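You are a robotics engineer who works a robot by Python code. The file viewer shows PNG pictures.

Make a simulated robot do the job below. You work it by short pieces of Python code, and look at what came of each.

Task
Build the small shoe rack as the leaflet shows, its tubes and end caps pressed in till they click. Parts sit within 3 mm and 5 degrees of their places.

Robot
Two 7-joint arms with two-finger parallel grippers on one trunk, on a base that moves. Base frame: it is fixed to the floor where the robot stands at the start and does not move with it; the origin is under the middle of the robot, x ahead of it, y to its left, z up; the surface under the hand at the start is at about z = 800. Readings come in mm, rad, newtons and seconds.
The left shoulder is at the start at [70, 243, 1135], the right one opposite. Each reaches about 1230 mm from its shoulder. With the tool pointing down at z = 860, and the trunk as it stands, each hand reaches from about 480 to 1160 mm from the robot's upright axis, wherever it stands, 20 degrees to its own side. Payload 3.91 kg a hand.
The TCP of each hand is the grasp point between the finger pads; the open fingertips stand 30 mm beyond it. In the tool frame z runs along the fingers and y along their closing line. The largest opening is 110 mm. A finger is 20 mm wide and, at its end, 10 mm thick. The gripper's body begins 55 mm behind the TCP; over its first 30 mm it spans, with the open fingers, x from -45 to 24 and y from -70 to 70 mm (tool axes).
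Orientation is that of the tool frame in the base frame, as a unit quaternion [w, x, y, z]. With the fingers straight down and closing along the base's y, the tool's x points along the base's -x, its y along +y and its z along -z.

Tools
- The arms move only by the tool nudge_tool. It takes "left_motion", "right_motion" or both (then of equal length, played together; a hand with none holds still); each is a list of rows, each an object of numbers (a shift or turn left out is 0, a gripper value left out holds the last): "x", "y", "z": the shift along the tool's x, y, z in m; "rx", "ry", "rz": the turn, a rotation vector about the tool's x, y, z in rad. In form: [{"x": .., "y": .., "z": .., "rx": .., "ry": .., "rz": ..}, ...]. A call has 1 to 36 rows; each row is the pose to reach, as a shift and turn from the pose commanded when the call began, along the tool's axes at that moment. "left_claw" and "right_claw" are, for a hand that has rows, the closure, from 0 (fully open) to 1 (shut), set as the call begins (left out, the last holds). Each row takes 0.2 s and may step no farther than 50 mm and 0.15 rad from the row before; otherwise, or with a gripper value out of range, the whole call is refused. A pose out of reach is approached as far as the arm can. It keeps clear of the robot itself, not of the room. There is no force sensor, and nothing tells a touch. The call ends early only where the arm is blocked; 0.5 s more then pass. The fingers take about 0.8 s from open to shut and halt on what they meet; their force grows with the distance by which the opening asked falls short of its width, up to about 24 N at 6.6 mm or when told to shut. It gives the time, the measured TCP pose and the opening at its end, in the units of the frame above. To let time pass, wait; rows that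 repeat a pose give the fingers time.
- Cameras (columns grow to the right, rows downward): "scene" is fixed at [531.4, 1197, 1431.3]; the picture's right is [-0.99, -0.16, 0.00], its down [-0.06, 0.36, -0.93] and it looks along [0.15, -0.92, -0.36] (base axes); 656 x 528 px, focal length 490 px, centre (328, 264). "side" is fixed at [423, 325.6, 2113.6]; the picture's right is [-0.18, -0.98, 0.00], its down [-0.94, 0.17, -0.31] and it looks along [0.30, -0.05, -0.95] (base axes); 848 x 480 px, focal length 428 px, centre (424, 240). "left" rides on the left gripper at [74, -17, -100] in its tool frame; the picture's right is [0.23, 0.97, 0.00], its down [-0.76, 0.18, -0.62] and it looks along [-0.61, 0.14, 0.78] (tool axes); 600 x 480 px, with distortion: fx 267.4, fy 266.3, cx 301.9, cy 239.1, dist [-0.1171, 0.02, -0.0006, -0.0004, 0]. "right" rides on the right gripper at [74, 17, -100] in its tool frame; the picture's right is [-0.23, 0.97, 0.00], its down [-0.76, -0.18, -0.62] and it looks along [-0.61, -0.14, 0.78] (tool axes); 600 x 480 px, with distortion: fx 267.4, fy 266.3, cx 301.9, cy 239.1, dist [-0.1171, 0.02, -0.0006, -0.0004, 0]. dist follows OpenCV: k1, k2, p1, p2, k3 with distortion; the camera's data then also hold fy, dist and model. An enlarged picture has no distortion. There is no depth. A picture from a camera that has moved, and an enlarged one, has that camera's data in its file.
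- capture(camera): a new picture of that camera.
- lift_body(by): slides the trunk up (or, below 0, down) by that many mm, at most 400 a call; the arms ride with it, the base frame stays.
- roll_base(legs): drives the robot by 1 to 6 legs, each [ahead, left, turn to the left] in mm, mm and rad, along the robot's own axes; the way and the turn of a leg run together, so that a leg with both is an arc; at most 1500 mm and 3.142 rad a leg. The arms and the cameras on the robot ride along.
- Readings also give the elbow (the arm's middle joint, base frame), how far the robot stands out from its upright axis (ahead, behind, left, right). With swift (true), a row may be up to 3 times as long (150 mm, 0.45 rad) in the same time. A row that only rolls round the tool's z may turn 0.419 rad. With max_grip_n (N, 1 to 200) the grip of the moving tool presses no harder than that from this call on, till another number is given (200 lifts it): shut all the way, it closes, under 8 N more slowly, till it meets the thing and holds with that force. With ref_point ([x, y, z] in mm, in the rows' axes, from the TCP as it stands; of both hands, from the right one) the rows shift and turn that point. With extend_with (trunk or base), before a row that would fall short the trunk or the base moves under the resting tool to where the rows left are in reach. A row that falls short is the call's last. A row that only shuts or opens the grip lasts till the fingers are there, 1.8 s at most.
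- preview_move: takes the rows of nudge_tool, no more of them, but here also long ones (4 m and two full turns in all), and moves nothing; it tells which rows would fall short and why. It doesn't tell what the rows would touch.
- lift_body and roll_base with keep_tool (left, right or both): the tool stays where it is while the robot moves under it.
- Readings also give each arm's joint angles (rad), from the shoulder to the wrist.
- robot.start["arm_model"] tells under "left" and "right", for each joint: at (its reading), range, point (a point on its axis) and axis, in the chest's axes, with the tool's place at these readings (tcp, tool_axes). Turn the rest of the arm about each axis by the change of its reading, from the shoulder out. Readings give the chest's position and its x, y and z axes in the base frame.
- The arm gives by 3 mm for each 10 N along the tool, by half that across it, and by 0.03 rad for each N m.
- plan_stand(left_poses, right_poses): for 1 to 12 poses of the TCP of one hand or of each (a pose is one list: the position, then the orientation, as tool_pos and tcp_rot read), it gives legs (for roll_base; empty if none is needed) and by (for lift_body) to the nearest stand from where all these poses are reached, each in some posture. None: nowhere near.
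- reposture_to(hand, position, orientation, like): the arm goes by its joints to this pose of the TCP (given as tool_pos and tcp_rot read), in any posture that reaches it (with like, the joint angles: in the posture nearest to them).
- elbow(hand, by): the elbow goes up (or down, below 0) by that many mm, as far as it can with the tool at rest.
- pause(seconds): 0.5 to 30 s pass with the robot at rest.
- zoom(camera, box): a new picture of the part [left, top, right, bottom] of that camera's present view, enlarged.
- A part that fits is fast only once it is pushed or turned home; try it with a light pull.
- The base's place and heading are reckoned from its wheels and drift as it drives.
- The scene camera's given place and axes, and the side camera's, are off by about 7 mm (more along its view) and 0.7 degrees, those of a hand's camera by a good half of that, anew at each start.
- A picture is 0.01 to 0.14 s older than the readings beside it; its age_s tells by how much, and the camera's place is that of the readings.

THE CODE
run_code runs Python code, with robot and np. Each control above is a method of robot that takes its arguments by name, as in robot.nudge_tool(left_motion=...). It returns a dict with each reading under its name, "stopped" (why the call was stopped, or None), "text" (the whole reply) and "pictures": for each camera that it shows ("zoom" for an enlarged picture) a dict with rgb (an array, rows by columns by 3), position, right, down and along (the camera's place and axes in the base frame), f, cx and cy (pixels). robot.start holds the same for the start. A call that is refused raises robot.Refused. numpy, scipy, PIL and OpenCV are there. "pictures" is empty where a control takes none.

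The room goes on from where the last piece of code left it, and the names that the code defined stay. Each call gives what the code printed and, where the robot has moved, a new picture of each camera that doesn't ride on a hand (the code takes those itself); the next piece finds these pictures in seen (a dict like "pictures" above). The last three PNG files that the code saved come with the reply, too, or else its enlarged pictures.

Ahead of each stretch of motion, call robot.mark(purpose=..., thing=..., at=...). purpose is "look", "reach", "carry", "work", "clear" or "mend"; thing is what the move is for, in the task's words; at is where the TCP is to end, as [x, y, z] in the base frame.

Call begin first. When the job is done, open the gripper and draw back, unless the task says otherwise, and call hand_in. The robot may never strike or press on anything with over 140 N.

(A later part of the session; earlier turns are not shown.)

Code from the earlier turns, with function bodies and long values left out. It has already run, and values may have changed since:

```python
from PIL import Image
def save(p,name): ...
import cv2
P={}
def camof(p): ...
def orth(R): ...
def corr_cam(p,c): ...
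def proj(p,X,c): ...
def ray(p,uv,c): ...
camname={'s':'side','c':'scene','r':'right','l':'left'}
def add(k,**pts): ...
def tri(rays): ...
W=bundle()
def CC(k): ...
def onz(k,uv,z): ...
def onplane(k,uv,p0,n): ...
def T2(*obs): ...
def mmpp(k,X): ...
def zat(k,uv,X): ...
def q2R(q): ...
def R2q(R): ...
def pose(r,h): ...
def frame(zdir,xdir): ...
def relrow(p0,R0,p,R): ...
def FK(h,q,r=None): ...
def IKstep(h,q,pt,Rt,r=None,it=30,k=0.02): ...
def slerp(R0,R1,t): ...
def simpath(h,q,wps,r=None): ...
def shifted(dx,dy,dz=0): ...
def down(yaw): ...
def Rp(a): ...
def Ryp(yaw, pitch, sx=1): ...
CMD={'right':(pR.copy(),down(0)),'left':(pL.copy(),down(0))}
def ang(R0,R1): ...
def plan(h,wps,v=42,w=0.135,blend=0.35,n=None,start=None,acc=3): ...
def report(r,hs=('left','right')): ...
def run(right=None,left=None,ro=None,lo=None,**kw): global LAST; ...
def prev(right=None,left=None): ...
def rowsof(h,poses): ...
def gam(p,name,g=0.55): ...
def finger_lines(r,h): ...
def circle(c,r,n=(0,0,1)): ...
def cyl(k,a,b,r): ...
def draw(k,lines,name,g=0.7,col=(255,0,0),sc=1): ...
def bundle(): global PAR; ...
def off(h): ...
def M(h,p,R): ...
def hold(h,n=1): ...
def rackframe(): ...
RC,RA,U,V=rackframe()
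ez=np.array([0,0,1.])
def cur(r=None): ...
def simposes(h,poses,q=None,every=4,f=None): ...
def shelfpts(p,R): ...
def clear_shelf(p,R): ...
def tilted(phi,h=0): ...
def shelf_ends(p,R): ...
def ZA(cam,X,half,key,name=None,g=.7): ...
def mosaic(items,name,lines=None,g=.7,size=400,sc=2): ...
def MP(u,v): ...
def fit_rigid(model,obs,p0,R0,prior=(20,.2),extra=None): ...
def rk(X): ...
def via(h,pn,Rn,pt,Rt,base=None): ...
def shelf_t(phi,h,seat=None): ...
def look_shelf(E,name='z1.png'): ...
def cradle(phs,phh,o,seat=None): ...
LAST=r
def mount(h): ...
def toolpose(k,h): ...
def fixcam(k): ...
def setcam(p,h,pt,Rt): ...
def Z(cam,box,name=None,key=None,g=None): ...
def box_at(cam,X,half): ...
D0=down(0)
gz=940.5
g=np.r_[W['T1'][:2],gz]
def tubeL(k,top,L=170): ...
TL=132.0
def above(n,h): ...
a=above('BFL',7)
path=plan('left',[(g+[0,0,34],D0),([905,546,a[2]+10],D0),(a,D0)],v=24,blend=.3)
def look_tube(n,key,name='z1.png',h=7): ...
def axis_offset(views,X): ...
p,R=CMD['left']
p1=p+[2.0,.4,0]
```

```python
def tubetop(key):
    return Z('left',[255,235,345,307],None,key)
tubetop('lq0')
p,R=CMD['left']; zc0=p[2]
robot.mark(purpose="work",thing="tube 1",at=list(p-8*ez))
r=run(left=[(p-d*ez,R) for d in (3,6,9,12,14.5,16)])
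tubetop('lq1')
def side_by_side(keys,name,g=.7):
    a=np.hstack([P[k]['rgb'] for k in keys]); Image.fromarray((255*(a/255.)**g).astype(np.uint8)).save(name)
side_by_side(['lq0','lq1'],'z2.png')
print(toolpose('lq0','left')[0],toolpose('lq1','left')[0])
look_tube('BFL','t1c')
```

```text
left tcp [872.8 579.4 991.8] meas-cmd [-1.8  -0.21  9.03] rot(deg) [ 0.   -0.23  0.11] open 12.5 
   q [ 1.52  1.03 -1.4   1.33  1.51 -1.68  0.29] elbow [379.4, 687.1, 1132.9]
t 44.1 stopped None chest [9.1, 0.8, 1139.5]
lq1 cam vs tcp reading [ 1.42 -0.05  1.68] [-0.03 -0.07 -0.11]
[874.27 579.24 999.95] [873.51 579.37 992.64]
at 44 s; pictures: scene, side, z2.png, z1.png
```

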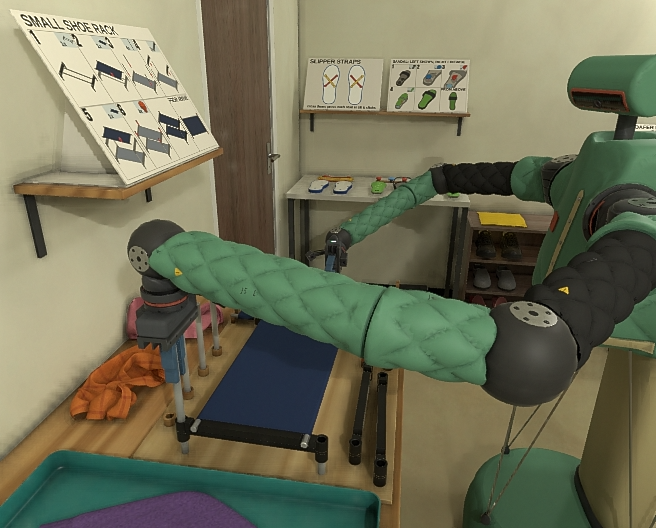

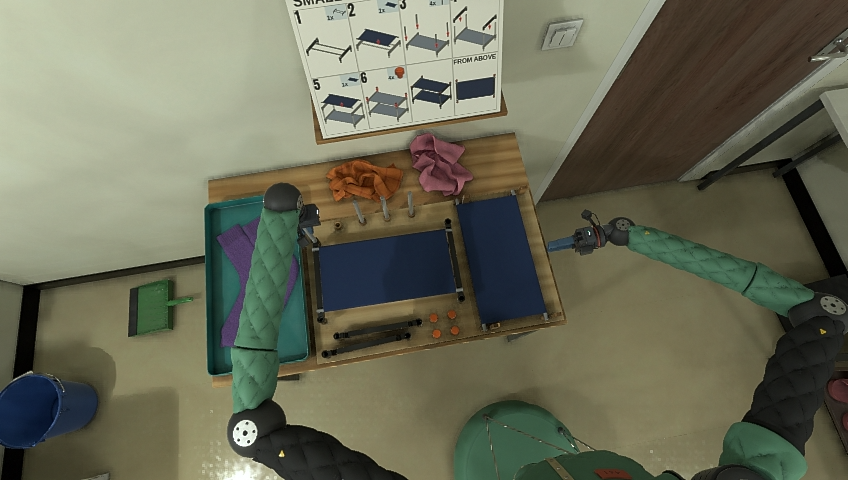

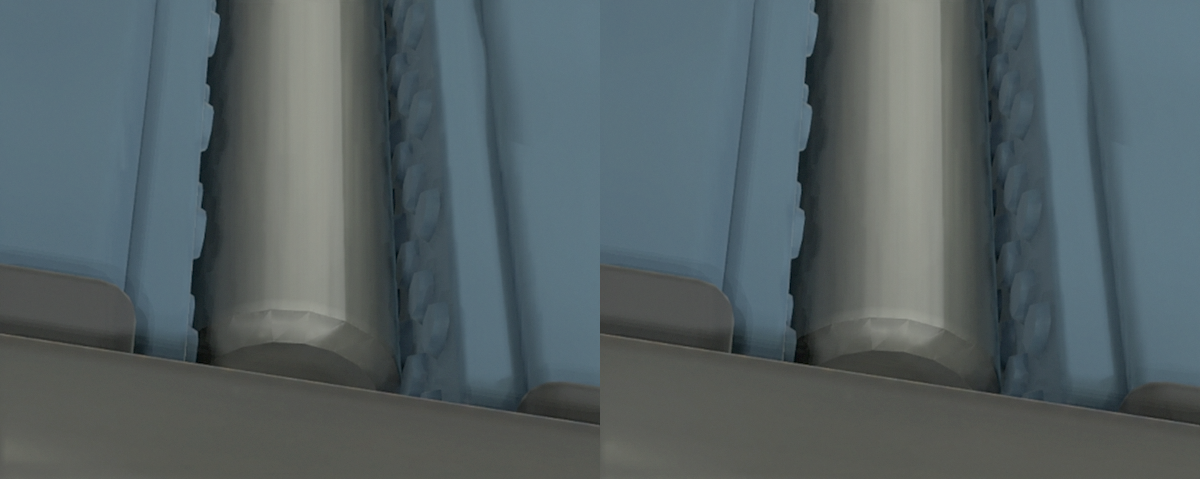

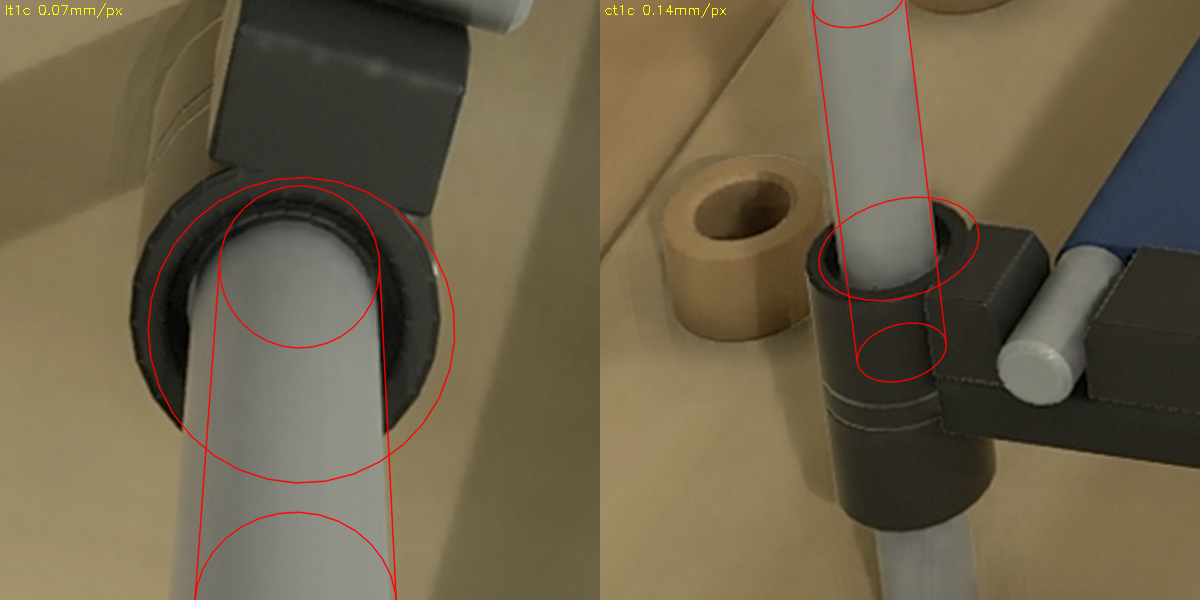

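```python
def front_z(k,uv,X,rad=10.7):
    pos,_=corr_cam(P[k],CC(k)); n=pos-X; n[2]=0; n/=np.linalg.norm(n); return onplane(k,uv,X+n*rad,n)[2]-X[2]
print([round(front_z('c1',uv,W['BNL']),1) for uv in [(137,221),(137,277),(137,290),(136,340)]])
print([round(front_z('c1',uv,W['BL']),1) for uv in [(478,369),(475,421),(475,433),(473,481)]])
Z('scene',[160,400,215,465],None,'cp0')
p,R=CMD['left']
robot.mark(purpose="work",thing="tube 1",at=list(p+12*ez))
r=run(left=[(p+d*ez,R) for d in (4,8,10.5,12)])
Z('scene',[160,400,215,465],None,'cp1'); tubetop('lq2')
side_by_side(['cp0','cp1'],'z1.png')
def shift_between(k0,k1,box):
    a=cv2.cvtColor(P[k0]['rgb'],cv2.COLOR_RGB2GRAY).astype(np.float32); b=cv2.cvtColor(P[k1]['rgb'],cv2.COLOR_RGB2GRAY).astype(np.float32)
    x0,y0,x1,y1=[int(v) for v in box]; m=40
    X0,Y0=max(0,x0-m),max(0,y0-m)
    c=cv2.matchTemplate(b[Y0:y1+m,X0:x1+m],a[y0:y1,x0:x1],cv2.TM_CCOEFF_NORMED); _,mx,_,l=cv2.minMaxLoc(c)
    return np.array([l[0]+X0-x0,l[1]+Y0-y0]),round(mx,2)
def sock_shift(k0,k1,X,hw=16,up=4,dn=38):
    s=mmpp(k0,X); uv=proj(P[k0],X,CC(k0)); d,mx=shift_between(k0,k1,[uv[0]-hw/s,uv[1]-up/s,uv[0]+hw/s,min(P[k0]['rgb'].shape[0]-1,uv[1]+dn/s)]); return d*s,mx
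print('socket moved (mm right, down)',sock_shift('cp0','cp1',W['BFL']),'tube in hand px',shift_between('lq1','lq2',[230,290,370,345]))
```

```text
[np.float64(0.8), np.float64(-18.5), np.float64(-23.0), np.float64(-40.7)]
[np.float64(-0.3), np.float64(-18.5), np.float64(-22.7), np.float64(-39.9)]
left tcp [874.  579.4 993.3] meas-cmd [-0.6  -0.21 -1.47] rot(deg) [ 0.11 -0.34  0.11] open 12.2 
   q [ 1.52  1.03 -1.4   1.34  1.51 -1.68  0.3 ] elbow [378.4, 690.5, 1134.3]
t 45.3 stopped None chest [10.7, 1.3, 1139.4]
lq2 cam vs tcp reading [0.68 1.2  1.35] [-0.1   0.07 -0.13]
socket moved (mm right, down) (array([-0.62,  0.  ]), 0.99) tube in hand px (array([-1,  1]), 0.99)
at 45 s; pictures: scene, side, z1.png
```

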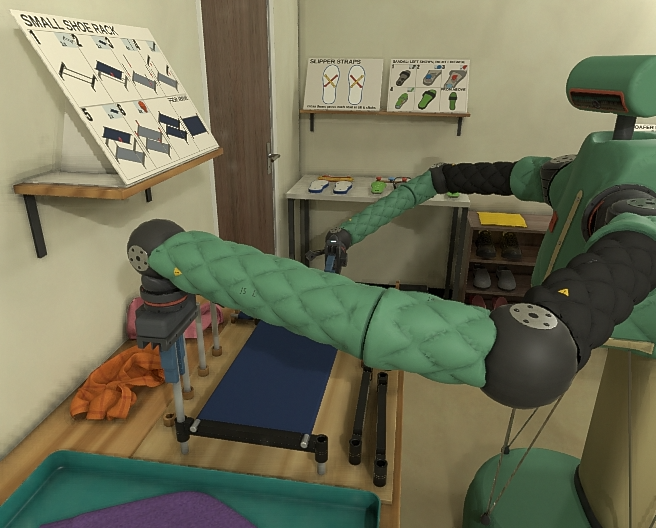

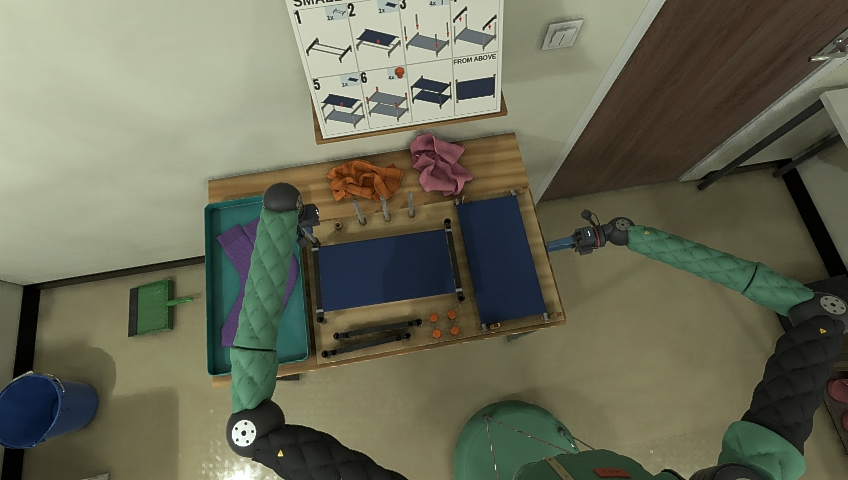

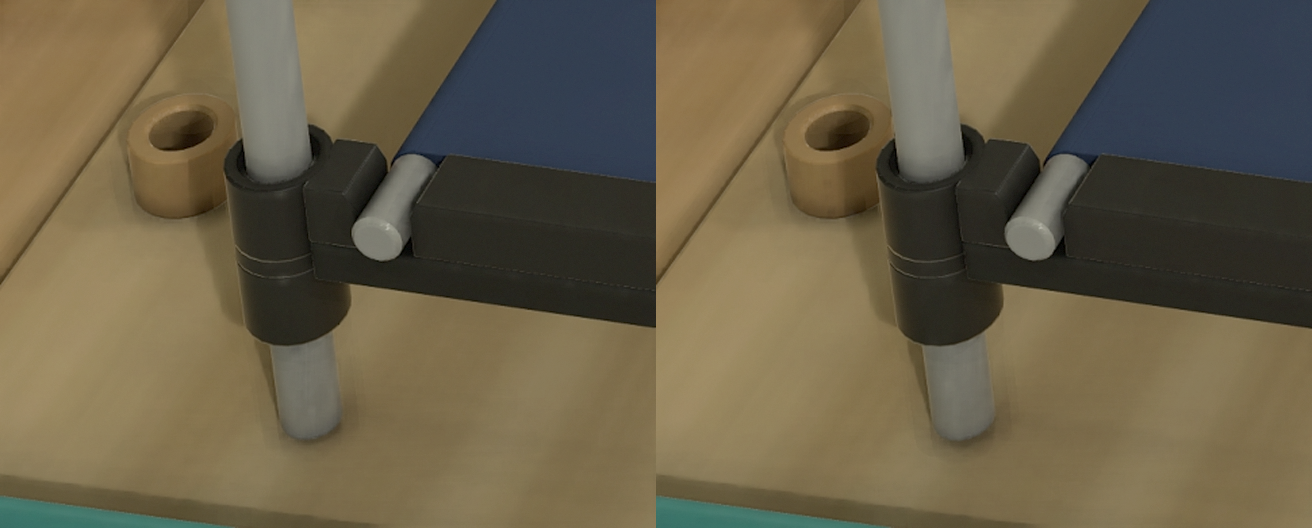

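```python
def remap_to(k0,k1):
    "picture k1 resampled into the pixel frame of k0 (same camera axes)"
    a,b=P[k0],P[k1]; s=a['f']/b['f']
    A=np.array([[s,0,a['cx']-s*b['cx']],[0,s,a['cy']-s*b['cy']]],float)
    return cv2.warpAffine(b['rgb'],A,a['rgb'].shape[1::-1],flags=cv2.INTER_CUBIC)
def subshift(k0,k1,box,m=40):
    a=cv2.cvtColor(P[k0]['rgb'],cv2.COLOR_RGB2GRAY).astype(np.float32); b=cv2.cvtColor(remap_to(k0,k1),cv2.COLOR_RGB2GRAY).astype(np.float32)
    x0,y0,x1,y1=[int(v) for v in box]; x0=max(x0,0);y0=max(y0,0); X0,Y0=max(0,x0-m),max(0,y0-m)
    c=cv2.matchTemplate(b[Y0:y1+m,X0:x1+m],a[y0:y1,x0:x1],cv2.TM_CCOEFF_NORMED); _,mx,_,l=cv2.minMaxLoc(c)
    x,y=l; d=np.array(l,float)
    if 0<x<c.shape[1]-1: d[0]+=.5*(c[y,x-1]-c[y,x+1])/(c[y,x-1]-2*c[y,x]+c[y,x+1])
    if 0<y<c.shape[0]-1: d[1]+=.5*(c[y-1,x]-c[y+1,x])/(c[y-1,x]-2*c[y,x]+c[y+1,x])
    return d+[X0-x0,Y0-y0],round(mx,2)
look_tube('BFL','t1d')
uv=proj(P['lt1c'],W['BFL'],CC('lt1c')); print(uv,mmpp('lt1c',W['BFL']))
for k in ['lt1b','lt1d']: print(k,subshift('lt1c',k,[uv[0]-90,uv[1]-90,uv[0]+80,uv[1]+50]))
```

```text
[303.76 261.27] 0.13961977038569062
lt1b (array([ -0.67, -14.87]), 0.95)
lt1d (array([ 0.01, -0.34]), 1.0)
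at 45 s; pictures: z1.png
```

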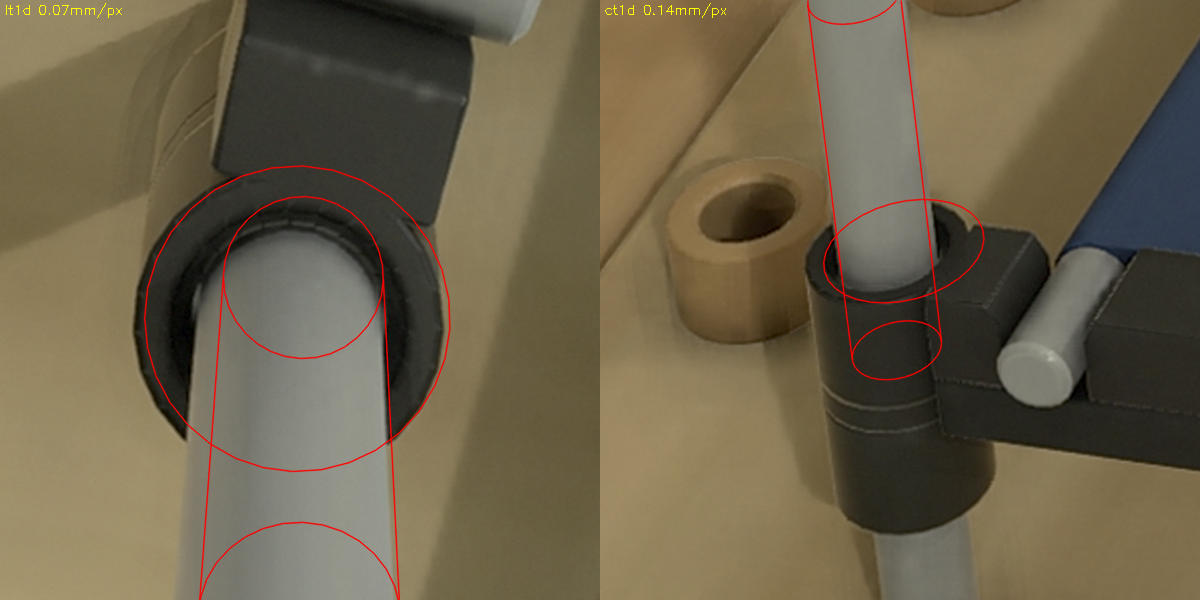

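```python
p,R=CMD['left']
g=np.r_[W['T2'][:2],gz]
path=hold('left',2)+plan('left',[([903,p[1],p[2]],D0),([903,500,p[2]-6],D0),([900,g[1],gz+3],D0),(g,D0)],v=24,blend=.3,acc=2)
print(np.array([x[0] for x in path]).round())
robot.mark(purpose="reach",thing="tube 2",at=list(g))
r=run(left=path,lo=50)
Z('left',[190,70,410,300],None,'l9')
draw('l9',tubeL('l9',W['T2'])+finger_lines(LAST,'left'),'z1.png')
```

```text
[[875. 580. 995.]
 [875. 580. 995.]
 [886. 580. 995.]
 [903. 569. 994.]
 [903. 546. 992.]
 [903. 522. 990.]
 [903. 499. 985.]
 [902. 478. 974.]
 [901. 458. 960.]
 [901. 439. 947.]
 [921. 433. 942.]
 [933. 433. 940.]]
left tcp [933.3 434.  940.2] meas-cmd [ 0.55  0.52 -0.3 ] rot(deg) [0.11 0.11 0.11] open 50.1 
   q [ 1.48  0.84 -1.42  1.3   1.48 -1.63  0.46] elbow [461.1, 620.8, 1111.3]
t 49.2 stopped None chest [11.9, -0.5, 1141.3]
l9 cam vs tcp reading [1.6  0.2  1.46] [-0.02 -0.06 -0.08]
at 49 s; pictures: scene, side, z1.png
```

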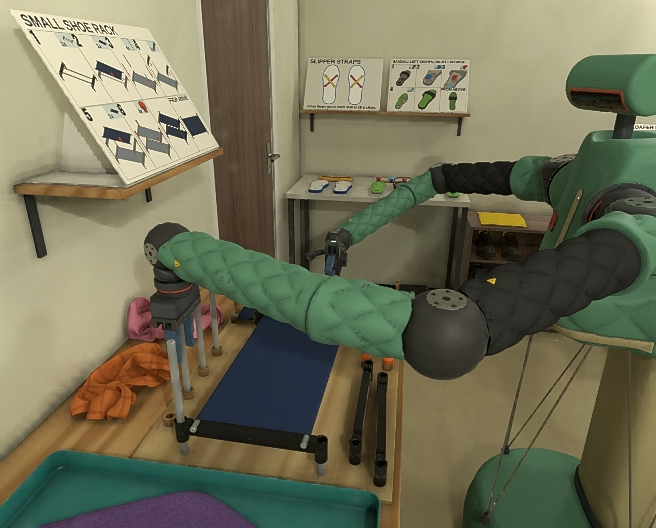

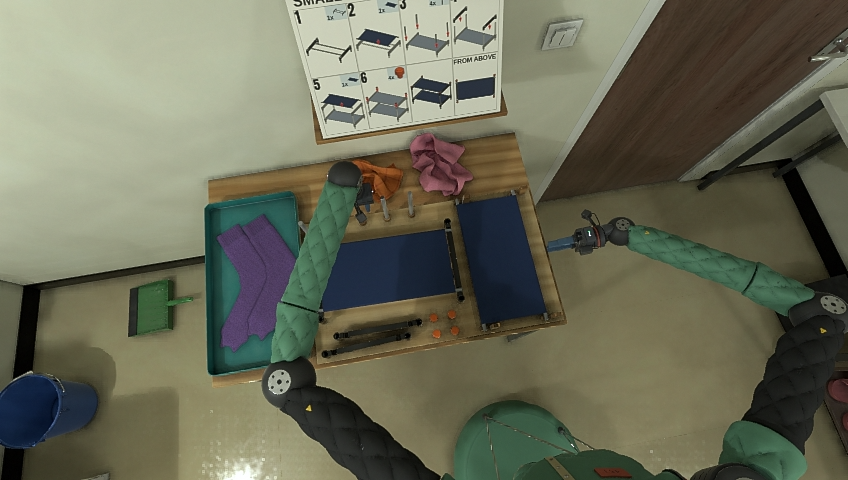

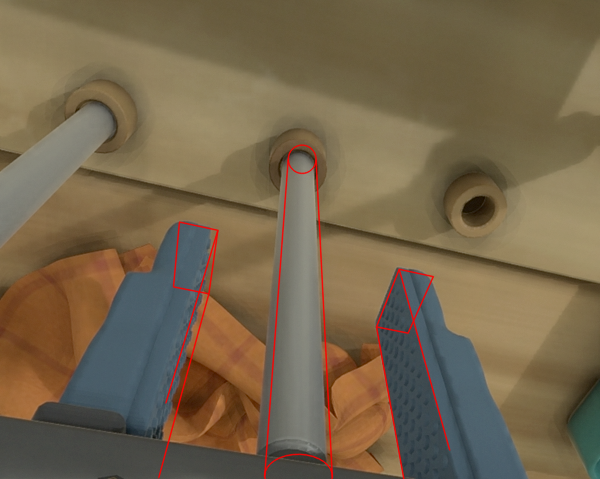

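```python
W0={k:v.copy() for k,v in W.items()}
def track(k0,X0,Xg=None,box=(-13,-13,13,13),m=30):
    "where the thing that was at X0 in picture k0 is now, on the same height"
    cam=camname[k0[0]]; key=k0[0]+'_tmp'; ZA(cam,X0,70 if cam=='side' else 54,key)
    uv=proj(P[k0],X0,CC(k0)); s=mmpp(k0,X0)
    d,mx=subshift(k0,key,[uv[0]+box[0]/s,uv[1]+box[1]/s,uv[0]+box[2]/s,uv[1]+box[3]/s],m)
    return onz(k0,uv+d,X0[2])-X0,mx
def track_rack():
    for k0,n,b in [('s1','BNL',(-12,-10,12,12)),('s2','BNR',(-12,-10,12,12)),('s4','BFR',(-12,-12,12,10)),('c1','BNL',(-13,6,13,45)),('c2','BFL',(-13,6,13,45))]:
        print(k0,n,*track(k0,W0[n],box=b))
track_rack()
```

```text
s1 BNL [1.5  1.88 0.  ] 0.76
s2 BNR [0.49 2.21 0.  ] 0.95
s4 BFR [ 0.46  1.45 -0.  ] 0.98
c1 BNL [1.89 2.25 0.  ] 0.99
c2 BFL [1.83 1.47 0.  ] 0.98
at 49 s; pictures: 142_zoom.png, 143_zoom.png, 144_zoom.png
```

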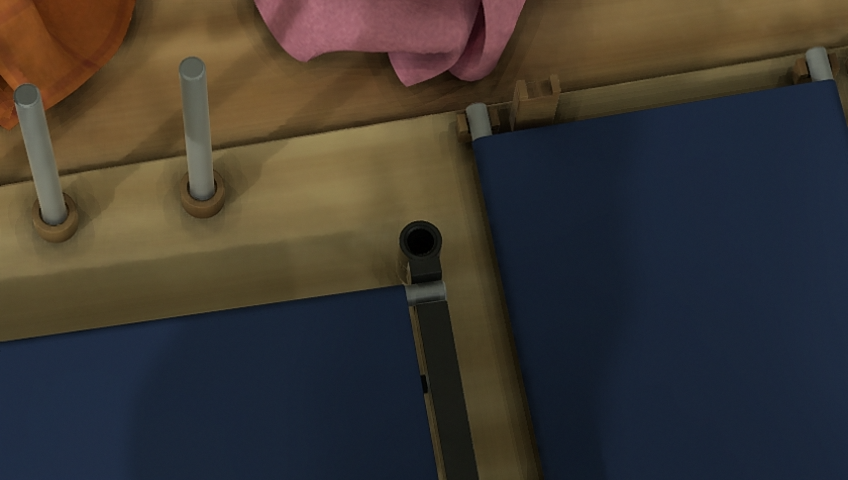

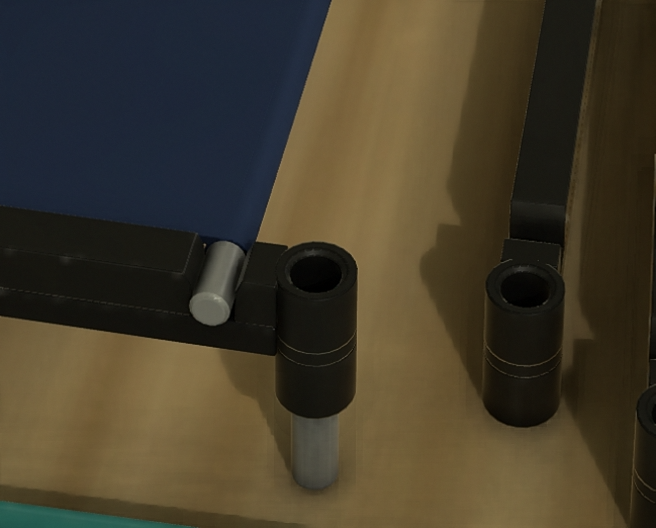

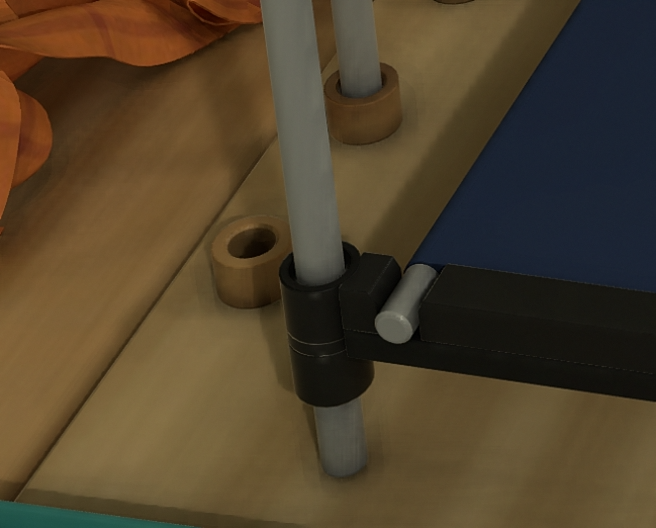

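```python
def update_rack(items=None,verbose=True):
    global RC,RA,U,V
    items=items or [('s1','BNL',(-12,-10,12,12)),('s2','BNR',(-12,-10,12,12)),('s4','BFR',(-12,-12,12,10)),('c1','BNL',(-13,6,13,45)),('c2','BFL',(-13,6,13,45))]
    c0=sum(W0[n] for n in ['BNL','BNR','BFL','BFR'])/4; A=[];b=[]
    for k0,n,bx in items:
        d,mx=track(k0,W0[n],box=bx)
        if verbose: print(k0,n,d,mx)
        if mx>.9:
            r_=W0[n]-c0; A+=[[1,0,-r_[1]],[0,1,r_[0]]]; b+=[d[0],d[1]]
    x=np.linalg.lstsq(np.array(A),np.array(b),rcond=None)[0]
    for n in ['BNL','BNR','BFL','BFR']:
        r_=W0[n]-c0; W[n]=W0[n]+[x[0]-x[2]*r_[1],x[1]+x[2]*r_[0],0]
    RC,RA,U,V=rackframe(); print('rack',RC,np.degrees(RA))
update_rack(verbose=False)
robot.mark(purpose="reach",thing="tube 2",at=list(g))
r=run(left=hold('left',2),lo=0)
a=above('BNL',7)+[1,0,0]
path=plan('left',[(g+[0,0,36],D0),([895,450,a[2]+4],D0),(a+[25,-13,10],D0),(a,D0)],v=32,blend=.3)
print(np.array([x[0] for x in path]).round())
robot.mark(purpose="carry",thing="tube 2",at=list(a))
r=run(left=path)
look_tube('BNL','t2')
```

```text
rack [748.57 378.79 878.77] -1.5616212817933526
left tcp [933.5 434.  939.9] meas-cmd [ 0.75  0.52 -0.6 ] rot(deg) [0.   0.11 0.11] open 12.2 
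   q [ 1.49  0.84 -1.44  1.3   1.5  -1.62  0.46] elbow [460.3, 622.4, 1113.4]
t 50.4 stopped None chest [11.9, -0.4, 1141.0]
[[ 933.  433.  950.]
 [ 932.  434.  970.]
 [ 917.  440.  995.]
 [ 898.  449. 1016.]
 [ 872.  462. 1022.]
 [ 846.  476. 1023.]
 [ 819.  490. 1024.]
 [ 793.  504. 1024.]
 [ 766.  518. 1025.]
 [ 740.  532. 1026.]
 [ 713.  546. 1026.]
 [ 687.  560. 1027.]
 [ 660.  574. 1027.]
 [ 643.  583. 1021.]
 [ 635.  587. 1018.]]
left tcp [ 635.5  585.8 1018.3] meas-cmd [ 0.6  -1.27  0.52] rot(deg) [0.   0.23 0.11] open 12.2 
   q [ 1.48  1.45 -1.33  1.92  1.61 -1.71  0.47] elbow [167.0, 775.7, 1143.4]
t 54.4 stopped None chest [8.5, 2.1, 1141.8]
lt2 cam vs tcp reading [-0.53  1.61  0.73] [-0.  -0.1 -0.1]
at 54 s; pictures: scene, side, z1.png
```

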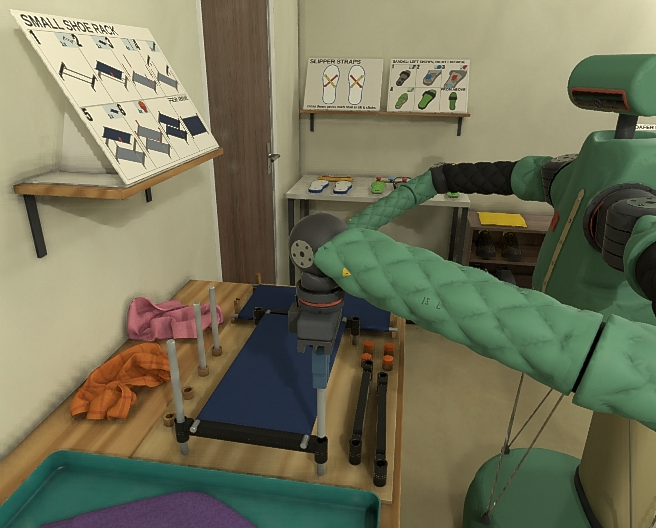

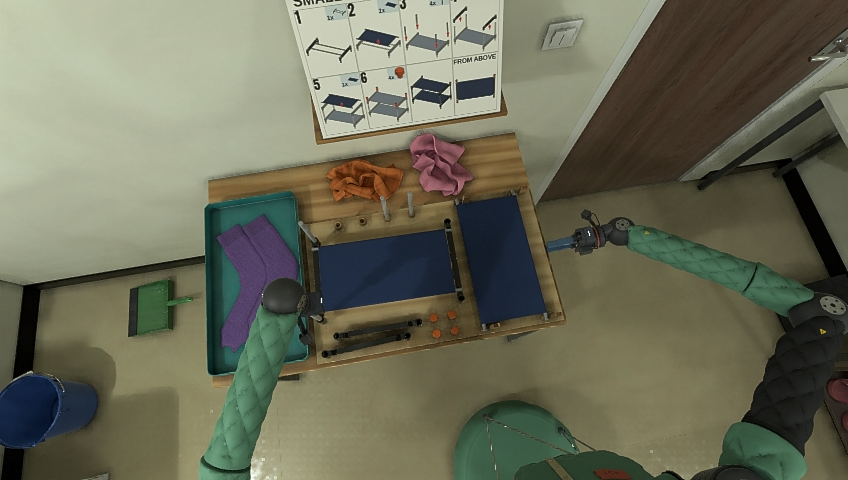

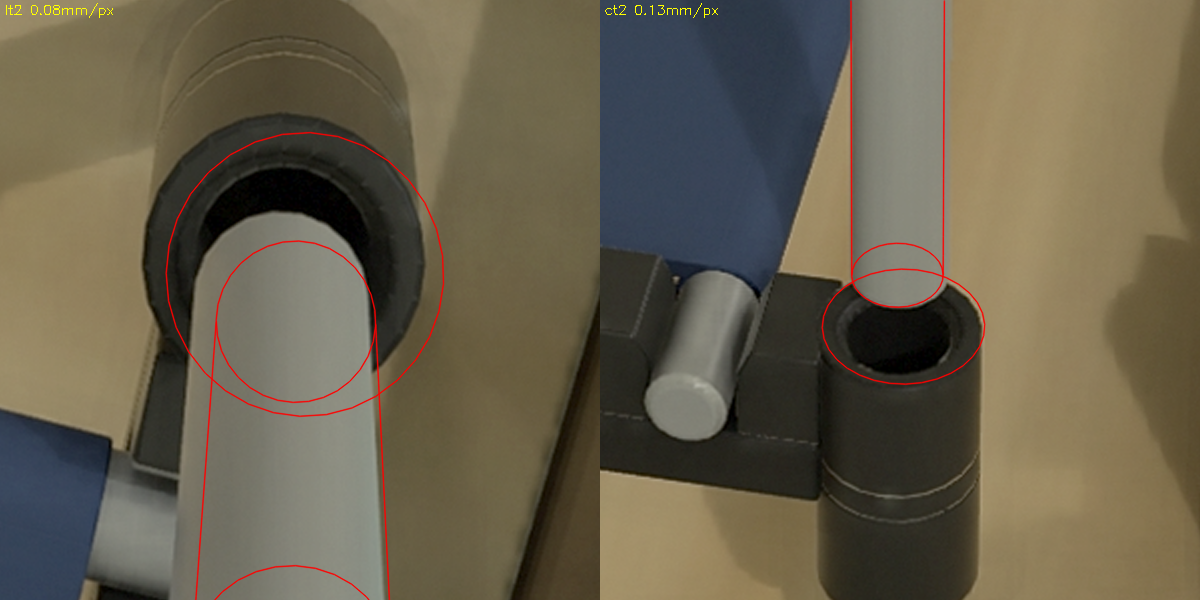

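```python
d,tl=axis_offset([((280.5,400),(278.5,590),(284,255)),((901.5,10),(900.5,250),(901,330))],W['BNL']); print(d,tl)
def press_tube(n,d,thing):
    p,R=CMD['left']; p1=p+[d[0],d[1],0]
    robot.mark(purpose="work",thing=thing,at=list(p1-25*ez))
    r=run(left=[(p1-x*ez,R) for x in (1.5,5,10,16,22,27,31,34,35)])
    ZA('left',W[n],50,'lpa'); tubetop('lq1')
    print('pressed: tube bottom z',toolpose('lpa','left')[0][2]-TL-0.7,'socket floor',W[n][2]-18)
    r=run(left=[(p1-x*ez,R) for x in (31,27,24.5,23)])
    ZA('left',W[n],50,'lpb'); tubetop('lq2')
    uv=proj(P['lpa'],W[n],CC('lpa'))
    s,mx=subshift('lpa','lpb',[uv[0]-90,uv[1]-90,uv[0]+80,uv[1]+50]); print('pull: hand rose against socket by mm',-s[1]/2.07,mx,'tube in hand px',subshift('lq1','lq2',[230,290,370,345]))
    side_by_side(['lpb','lq2'],'z1.png')
press_tube('BNL',d,'tube 2')
```

```text
[-0.13  0.13] [0.01 0.2 ]
left tcp [634.9 587.7 992.1] meas-cmd [0.14 0.5  9.32] rot(deg) [0.   0.11 0.11] open 12.2 
   q [ 1.44  1.46 -1.35  1.92  1.59 -1.66  0.47] elbow [167.3, 774.6, 1137.4]
t 56.3 stopped None chest [7.2, 0.7, 1143.0]
lpa cam vs tcp reading [-0.08  0.3   1.6 ] [ 0.07 -0.02 -0.06]
pressed: tube bottom z 860.2006725559552 socket floor 860.7756663624981
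left tcp [635.4 587.  993.7] meas-cmd [ 0.64 -0.2  -1.08] rot(deg) [0.23 0.57 0.11] open 12.2 
   q [ 1.45  1.46 -1.34  1.93  1.59 -1.68  0.47] elbow [167.1, 776.6, 1139.9]
t 57.5 stopped None chest [9.3, 1.9, 1141.8]
lpb cam vs tcp reading [-0.57 -0.09  2.98] [-0.08 -0.21 -0.  ]
pull: hand rose against socket by mm 0.18147821875586026 1.0 tube in hand px (array([0.42, 0.95]), 0.98)
at 58 s; pictures: scene, side, z1.png
```

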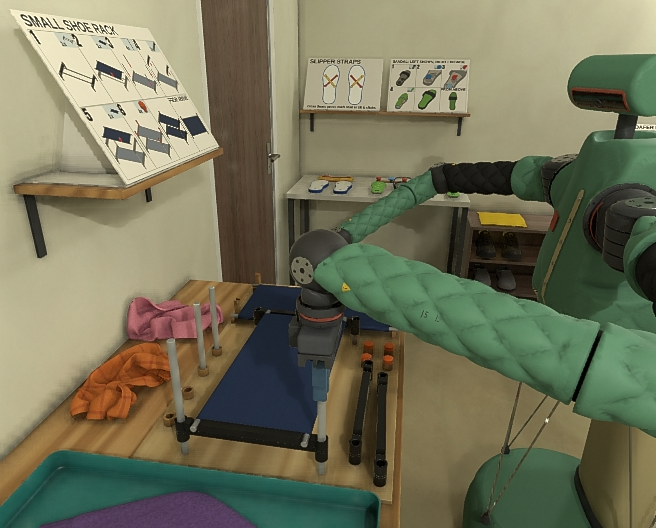

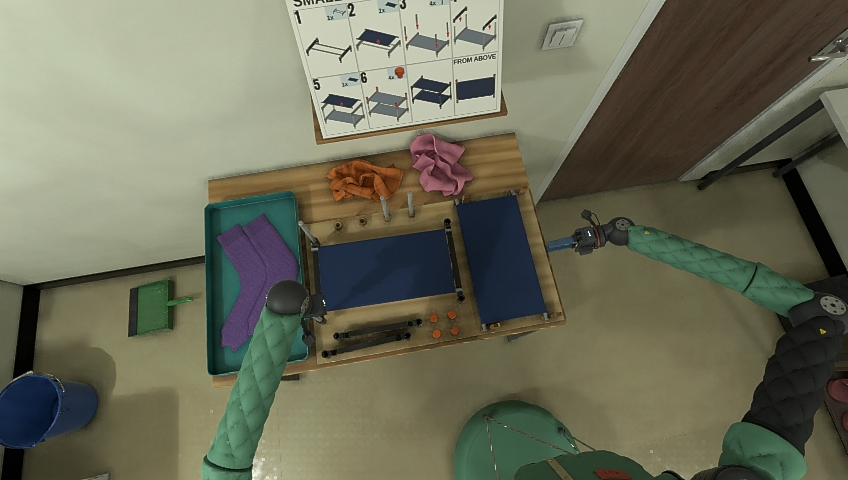

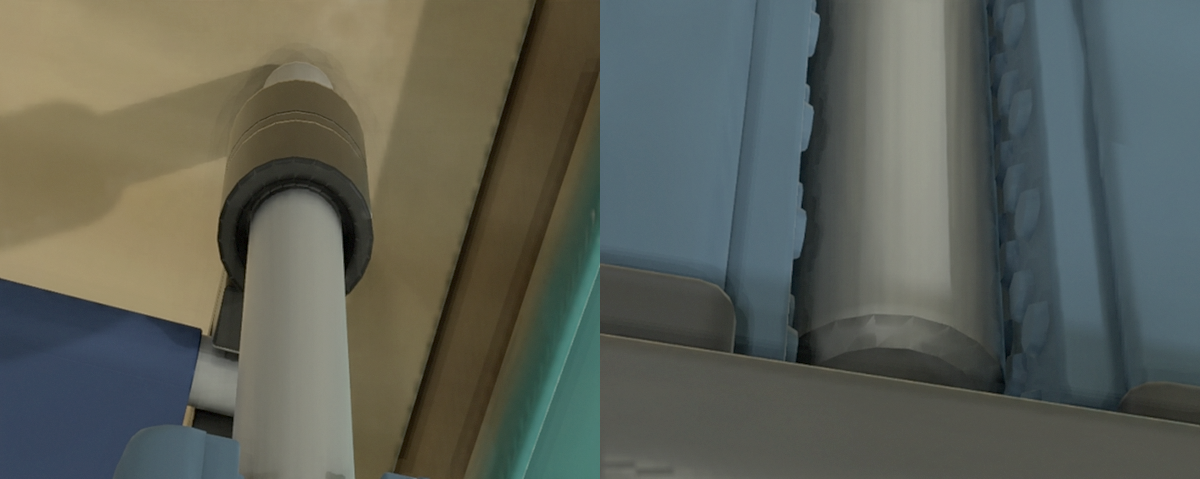

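```python
p,R=CMD['left']
g=np.r_[W['T4'][:2],gz]
path=hold('left',2)+plan('left',[(p+[38,-2,0],D0),([760,470,985],D0),([885,g[1]+1,gz+3],D0),(g,D0)],v=32,blend=.35,acc=2)
print(np.array([x[0] for x in path]).round()); prev(left=path)
robot.mark(purpose="reach",thing="tube 3",at=list(g))
r=run(left=path,lo=50)
Z('left',[190,70,410,300],None,'l9')
update_rack()
draw('l9',tubeL('l9',W['T4'])+finger_lines(LAST,'left'),'z1.png')
```

```text
[[635. 587. 995.]
 [635. 587. 995.]
 [650. 586. 995.]
 [679. 577. 994.]
 [697. 553. 992.]
 [716. 528. 990.]
 [734. 504. 988.]
 [752. 479. 985.]
 [770. 454. 981.]
 [786. 429. 976.]
 [803. 403. 971.]
 [819. 377. 965.]
 [835. 352. 960.]
 [852. 326. 955.]
 [868. 301. 949.]
 [887. 278. 944.]
 [917. 274. 941.]
 [933. 273. 940.]]
every row is in reach
left tcp [933.  273.7 940.6] meas-cmd [0.29 0.28 0.1 ] rot(deg) [0.11 0.11 0.  ] open 50.2 
   q [ 1.49  0.69 -1.45  1.37  1.49 -1.62  0.68] elbow [509.1, 558.0, 1116.3]
t 62.8 stopped None chest [12.6, -1.1, 1144.2]
l9 cam vs tcp reading [0.21 0.37 0.48] [-0.02 -0.07  0.08]
s1 BNL [-14.31 -11.34   0.  ] 0.29
s2 BNR [0.12 2.49 0.  ] 0.95
s4 BFR [ 0.16  1.79 -0.  ] 0.96
c1 BNL [1.52 2.62 0.  ] 0.98
c2 BFL [1.48 1.83 0.  ] 0.99
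rack [748.23 379.12 878.77] -1.5568652318015288
at 63 s; pictures: scene, side, z1.png
```

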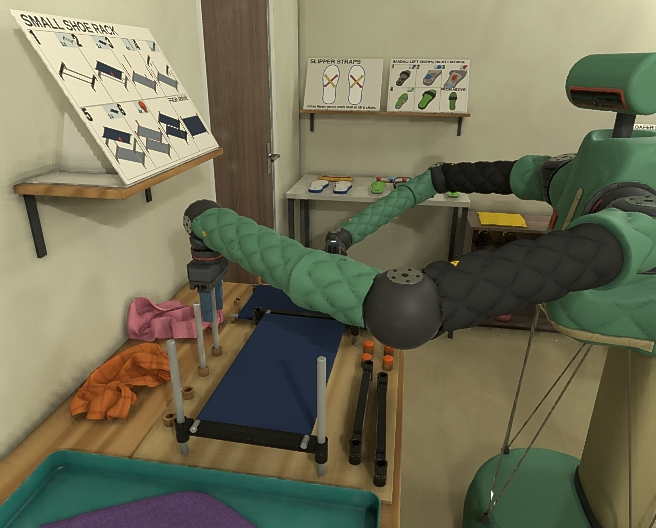

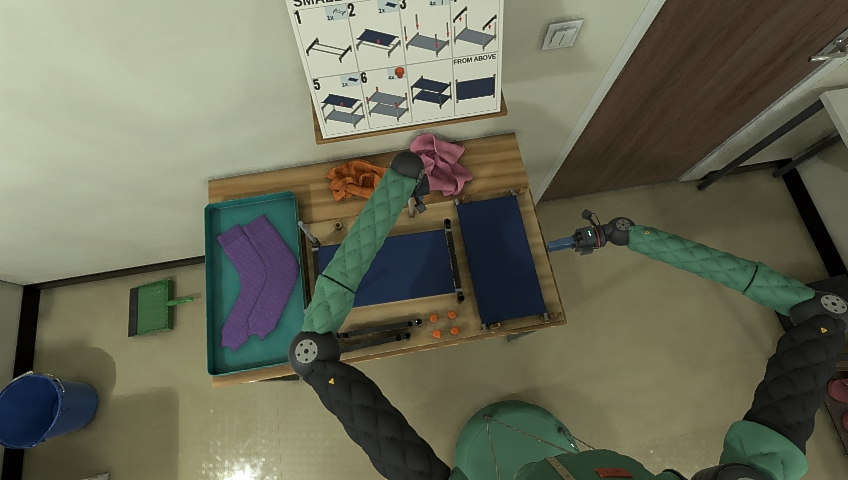

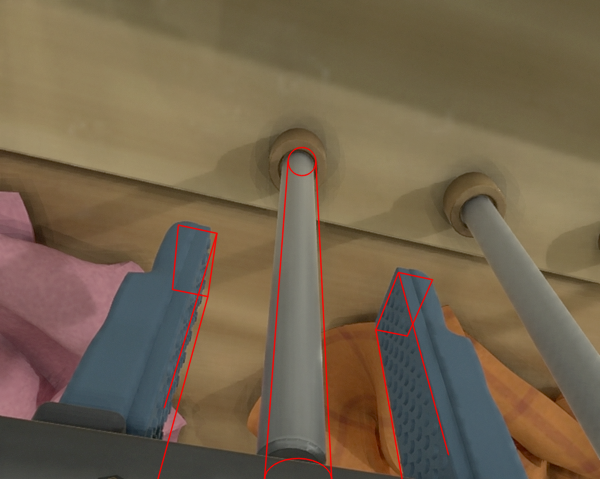

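```python
robot.mark(purpose="reach",thing="tube 3",at=list(g))
r=run(left=hold('left',2),lo=0)
a=above('BFR',7)+[1,0,0]
path=plan('left',[(g+[0,0,36],D0),([895,222,a[2]+10],D0),(a,D0)],v=24,blend=.3)
print(np.array([x[0] for x in path]).round())
robot.mark(purpose="carry",thing="tube 3",at=list(a))
r=run(left=path)
look_tube('BFR','t3')
```

```text
left tcp [933.3 273.3 940.6] meas-cmd [ 0.59 -0.12  0.1 ] rot(deg) [0.11 0.23 0.  ] open 12.2 
   q [ 1.49  0.69 -1.45  1.37  1.49 -1.62  0.68] elbow [510.0, 556.5, 1112.7]
t 64.1 stopped None chest [12.5, -1.3, 1144.2]
[[ 933.  273.  948.]
 [ 933.  273.  962.]
 [ 928.  268.  982.]
 [ 918.  254.  996.]
 [ 908.  240. 1010.]
 [ 898.  226. 1022.]
 [ 886.  208. 1025.]
 [ 875.  189. 1021.]
 [ 868.  177. 1019.]
 [ 864.  171. 1018.]]
left tcp [ 865.6  169.9 1015.6] meas-cmd [ 1.47 -0.82 -2.15] rot(deg) [0.23 0.23 0.11] open 12.2 
   q [ 1.57  0.65 -1.42  1.57  1.56 -1.71  0.92] elbow [521.4, 538.8, 1145.9]
t 66.7 stopped None chest [11.5, -0.1, 1140.3]
lt3 cam vs tcp reading [-1.23  0.81  2.39] [-0.   -0.01  0.05]
at 67 s; pictures: scene, side, z1.png
```

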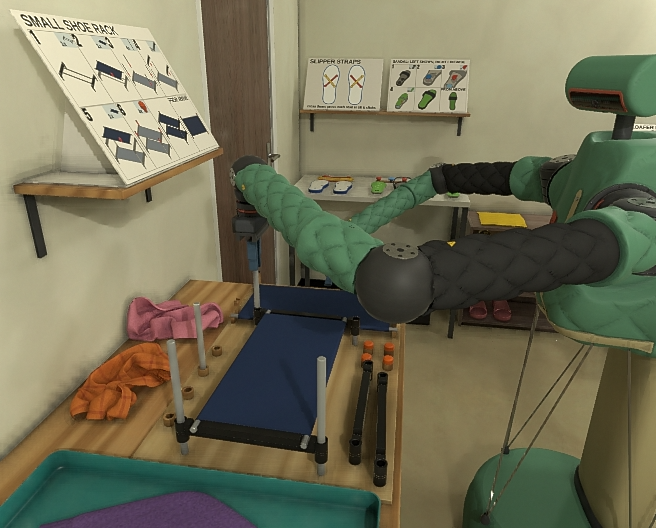

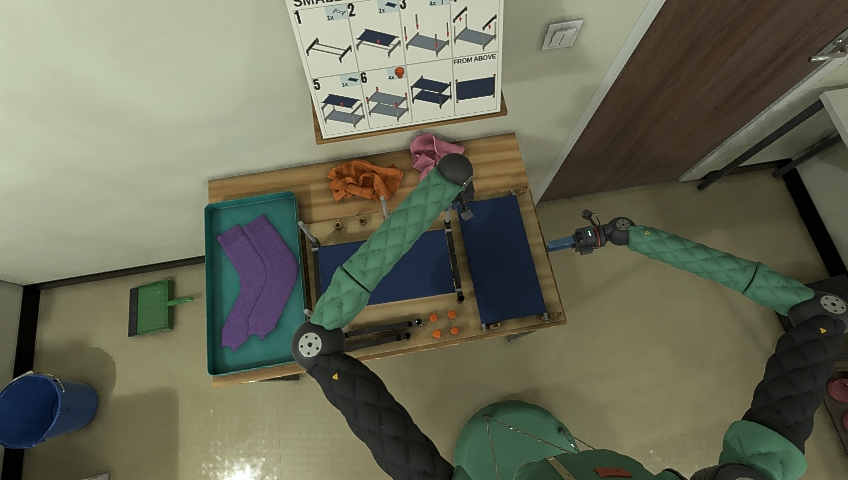

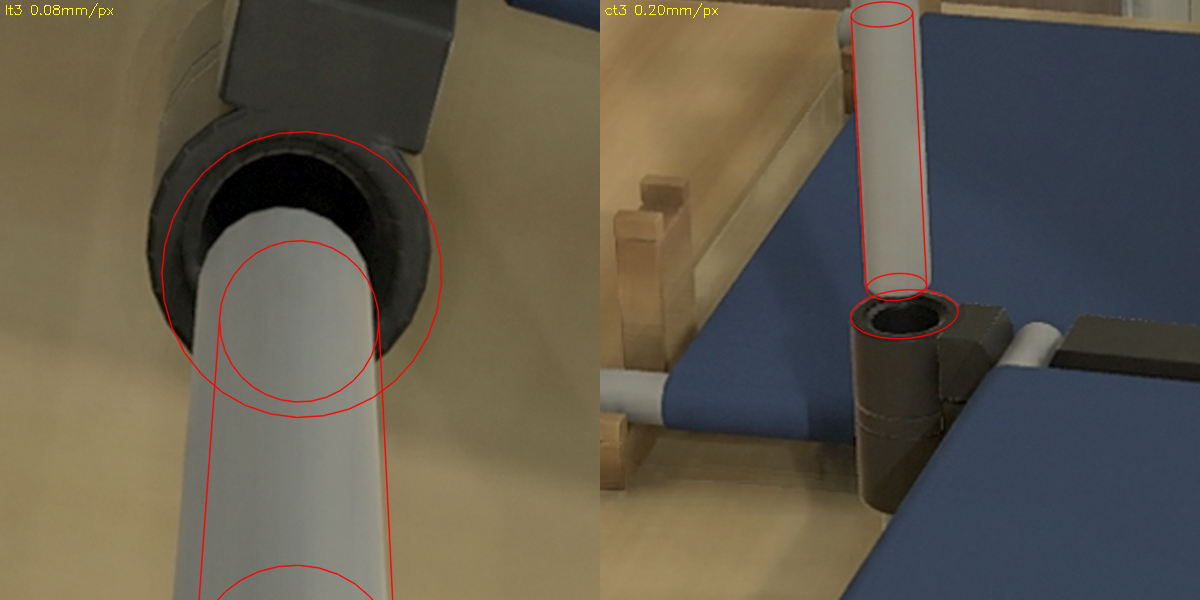

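```python
d,tl=axis_offset([((284,400),(281,590),(289,243)),((888.5,100),(897,270),(904,316))],W['BFR']); print(d,tl)
assert np.abs(d).max()<2.5
press_tube('BFR',d,'tube 3')
```

```text
[-0.98 -0.02] [ 0.02 -0.15]
left tcp [863.1 170.1 990.8] meas-cmd [-0.05 -0.6   8.05] rot(deg) [ 0.11 -0.11  0.11] open 12.2 
   q [ 1.53  0.65 -1.43  1.57  1.53 -1.69  0.92] elbow [521.9, 542.3, 1129.7]
t 68.9 stopped None chest [9.1, -1.3, 1140.2]
lpa cam vs tcp reading [ 0.54  0.94 -0.34] [-0.01  0.01 -0.  ]
pressed: tube bottom z 857.9313092707489 socket floor 860.7537119696987
left tcp [863.8 169.9 993.9] meas-cmd [ 0.65 -0.8  -0.85] rot(deg) [-0.23  0.    0.11] open 12.0 
   q [ 1.53  0.66 -1.43  1.58  1.54 -1.68  0.92] elbow [522.0, 542.0, 1136.7]
t 70.0 stopped None chest [12.3, -1.3, 1144.2]
lpb cam vs tcp reading [0.78 0.75 1.55] [ 0.06  0.   -0.08]
pull: hand rose against socket by mm 0.0586030383904775 1.0 tube in hand px (array([1.88, 1.22]), 0.97)
at 70 s; pictures: scene, side, z1.png
```

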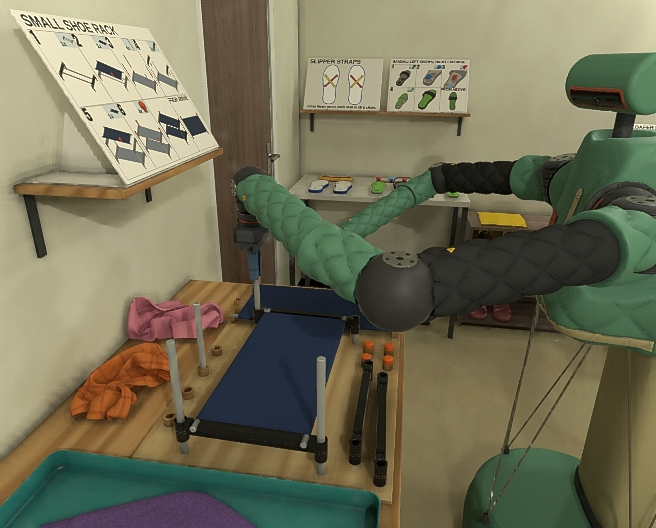

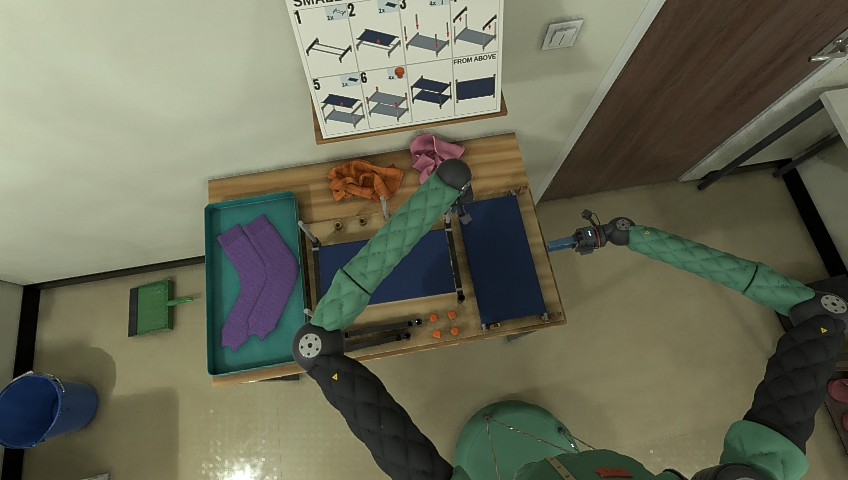

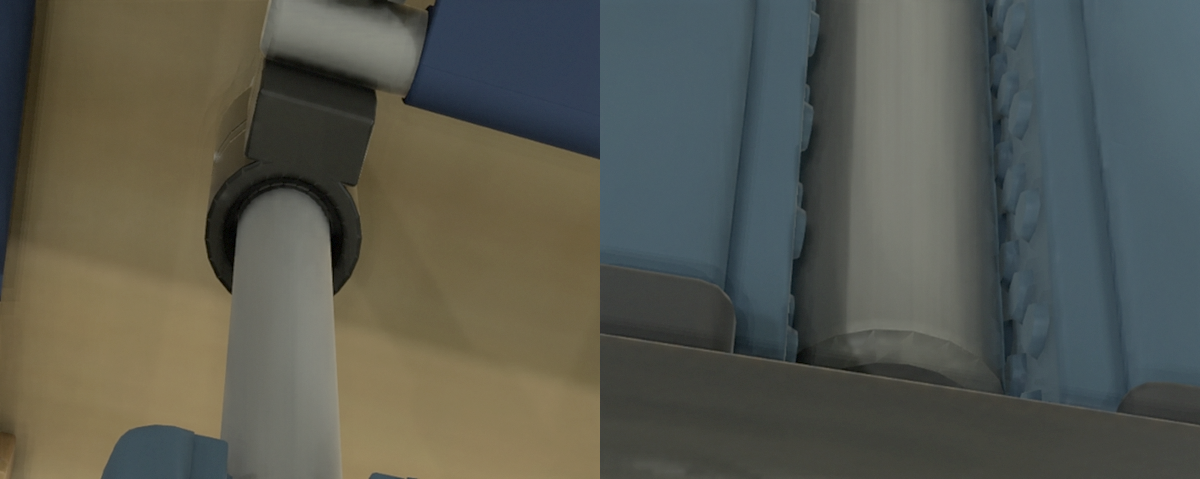

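```python
p,R=CMD['left']
g=np.r_[W['T3'][:2],gz]
path=hold('left',2)+plan('left',[([896,p[1],p[2]],D0),([898,255,p[2]-6],D0),([897,g[1],gz+3],D0),(g,D0)],v=24,blend=.3,acc=2)
print(np.array([x[0] for x in path]).round())
robot.mark(purpose="reach",thing="tube 4",at=list(g))
r=run(left=path,lo=50)
Z('left',[190,70,410,300],None,'l9')
update_rack([('s2','BNR',(-12,-10,12,12)),('c1','BNL',(-13,6,13,45)),('c2','BFL',(-13,6,13,45))])
draw('l9',tubeL('l9',W['T3'])+finger_lines(LAST,'left'),'z1.png')
```

```text
[[863. 171. 995.]
 [863. 171. 995.]
 [875. 171. 995.]
 [895. 176. 994.]
 [897. 199. 993.]
 [897. 222. 991.]
 [898. 245. 989.]
 [898. 267. 983.]
 [898. 288. 973.]
 [897. 309. 964.]
 [897. 330. 954.]
 [899. 351. 945.]
 [921. 354. 941.]
 [933. 354. 940.]]
left tcp [933.2 352.7 941.3] meas-cmd [ 0.55 -0.9   0.8 ] rot(deg) [0.11 0.11 0.11] open 50.2 
   q [ 1.5   0.77 -1.45  1.35  1.5  -1.62  0.58] elbow [482.2, 593.0, 1118.6]
t 74.2 stopped None chest [10.7, 0.0, 1141.2]
l9 cam vs tcp reading [-0.68  1.06 -0.92] [ 0.08 -0.13 -0.09]
s2 BNR [0.26 1.49 0.  ] 0.96
c1 BNL [2.14 1.52 0.  ] 0.98
c2 BFL [2.13 0.38 0.  ] 0.98
rack [748.6  377.89 878.77] -1.63403137082576
at 74 s; pictures: scene, side, z1.png
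```

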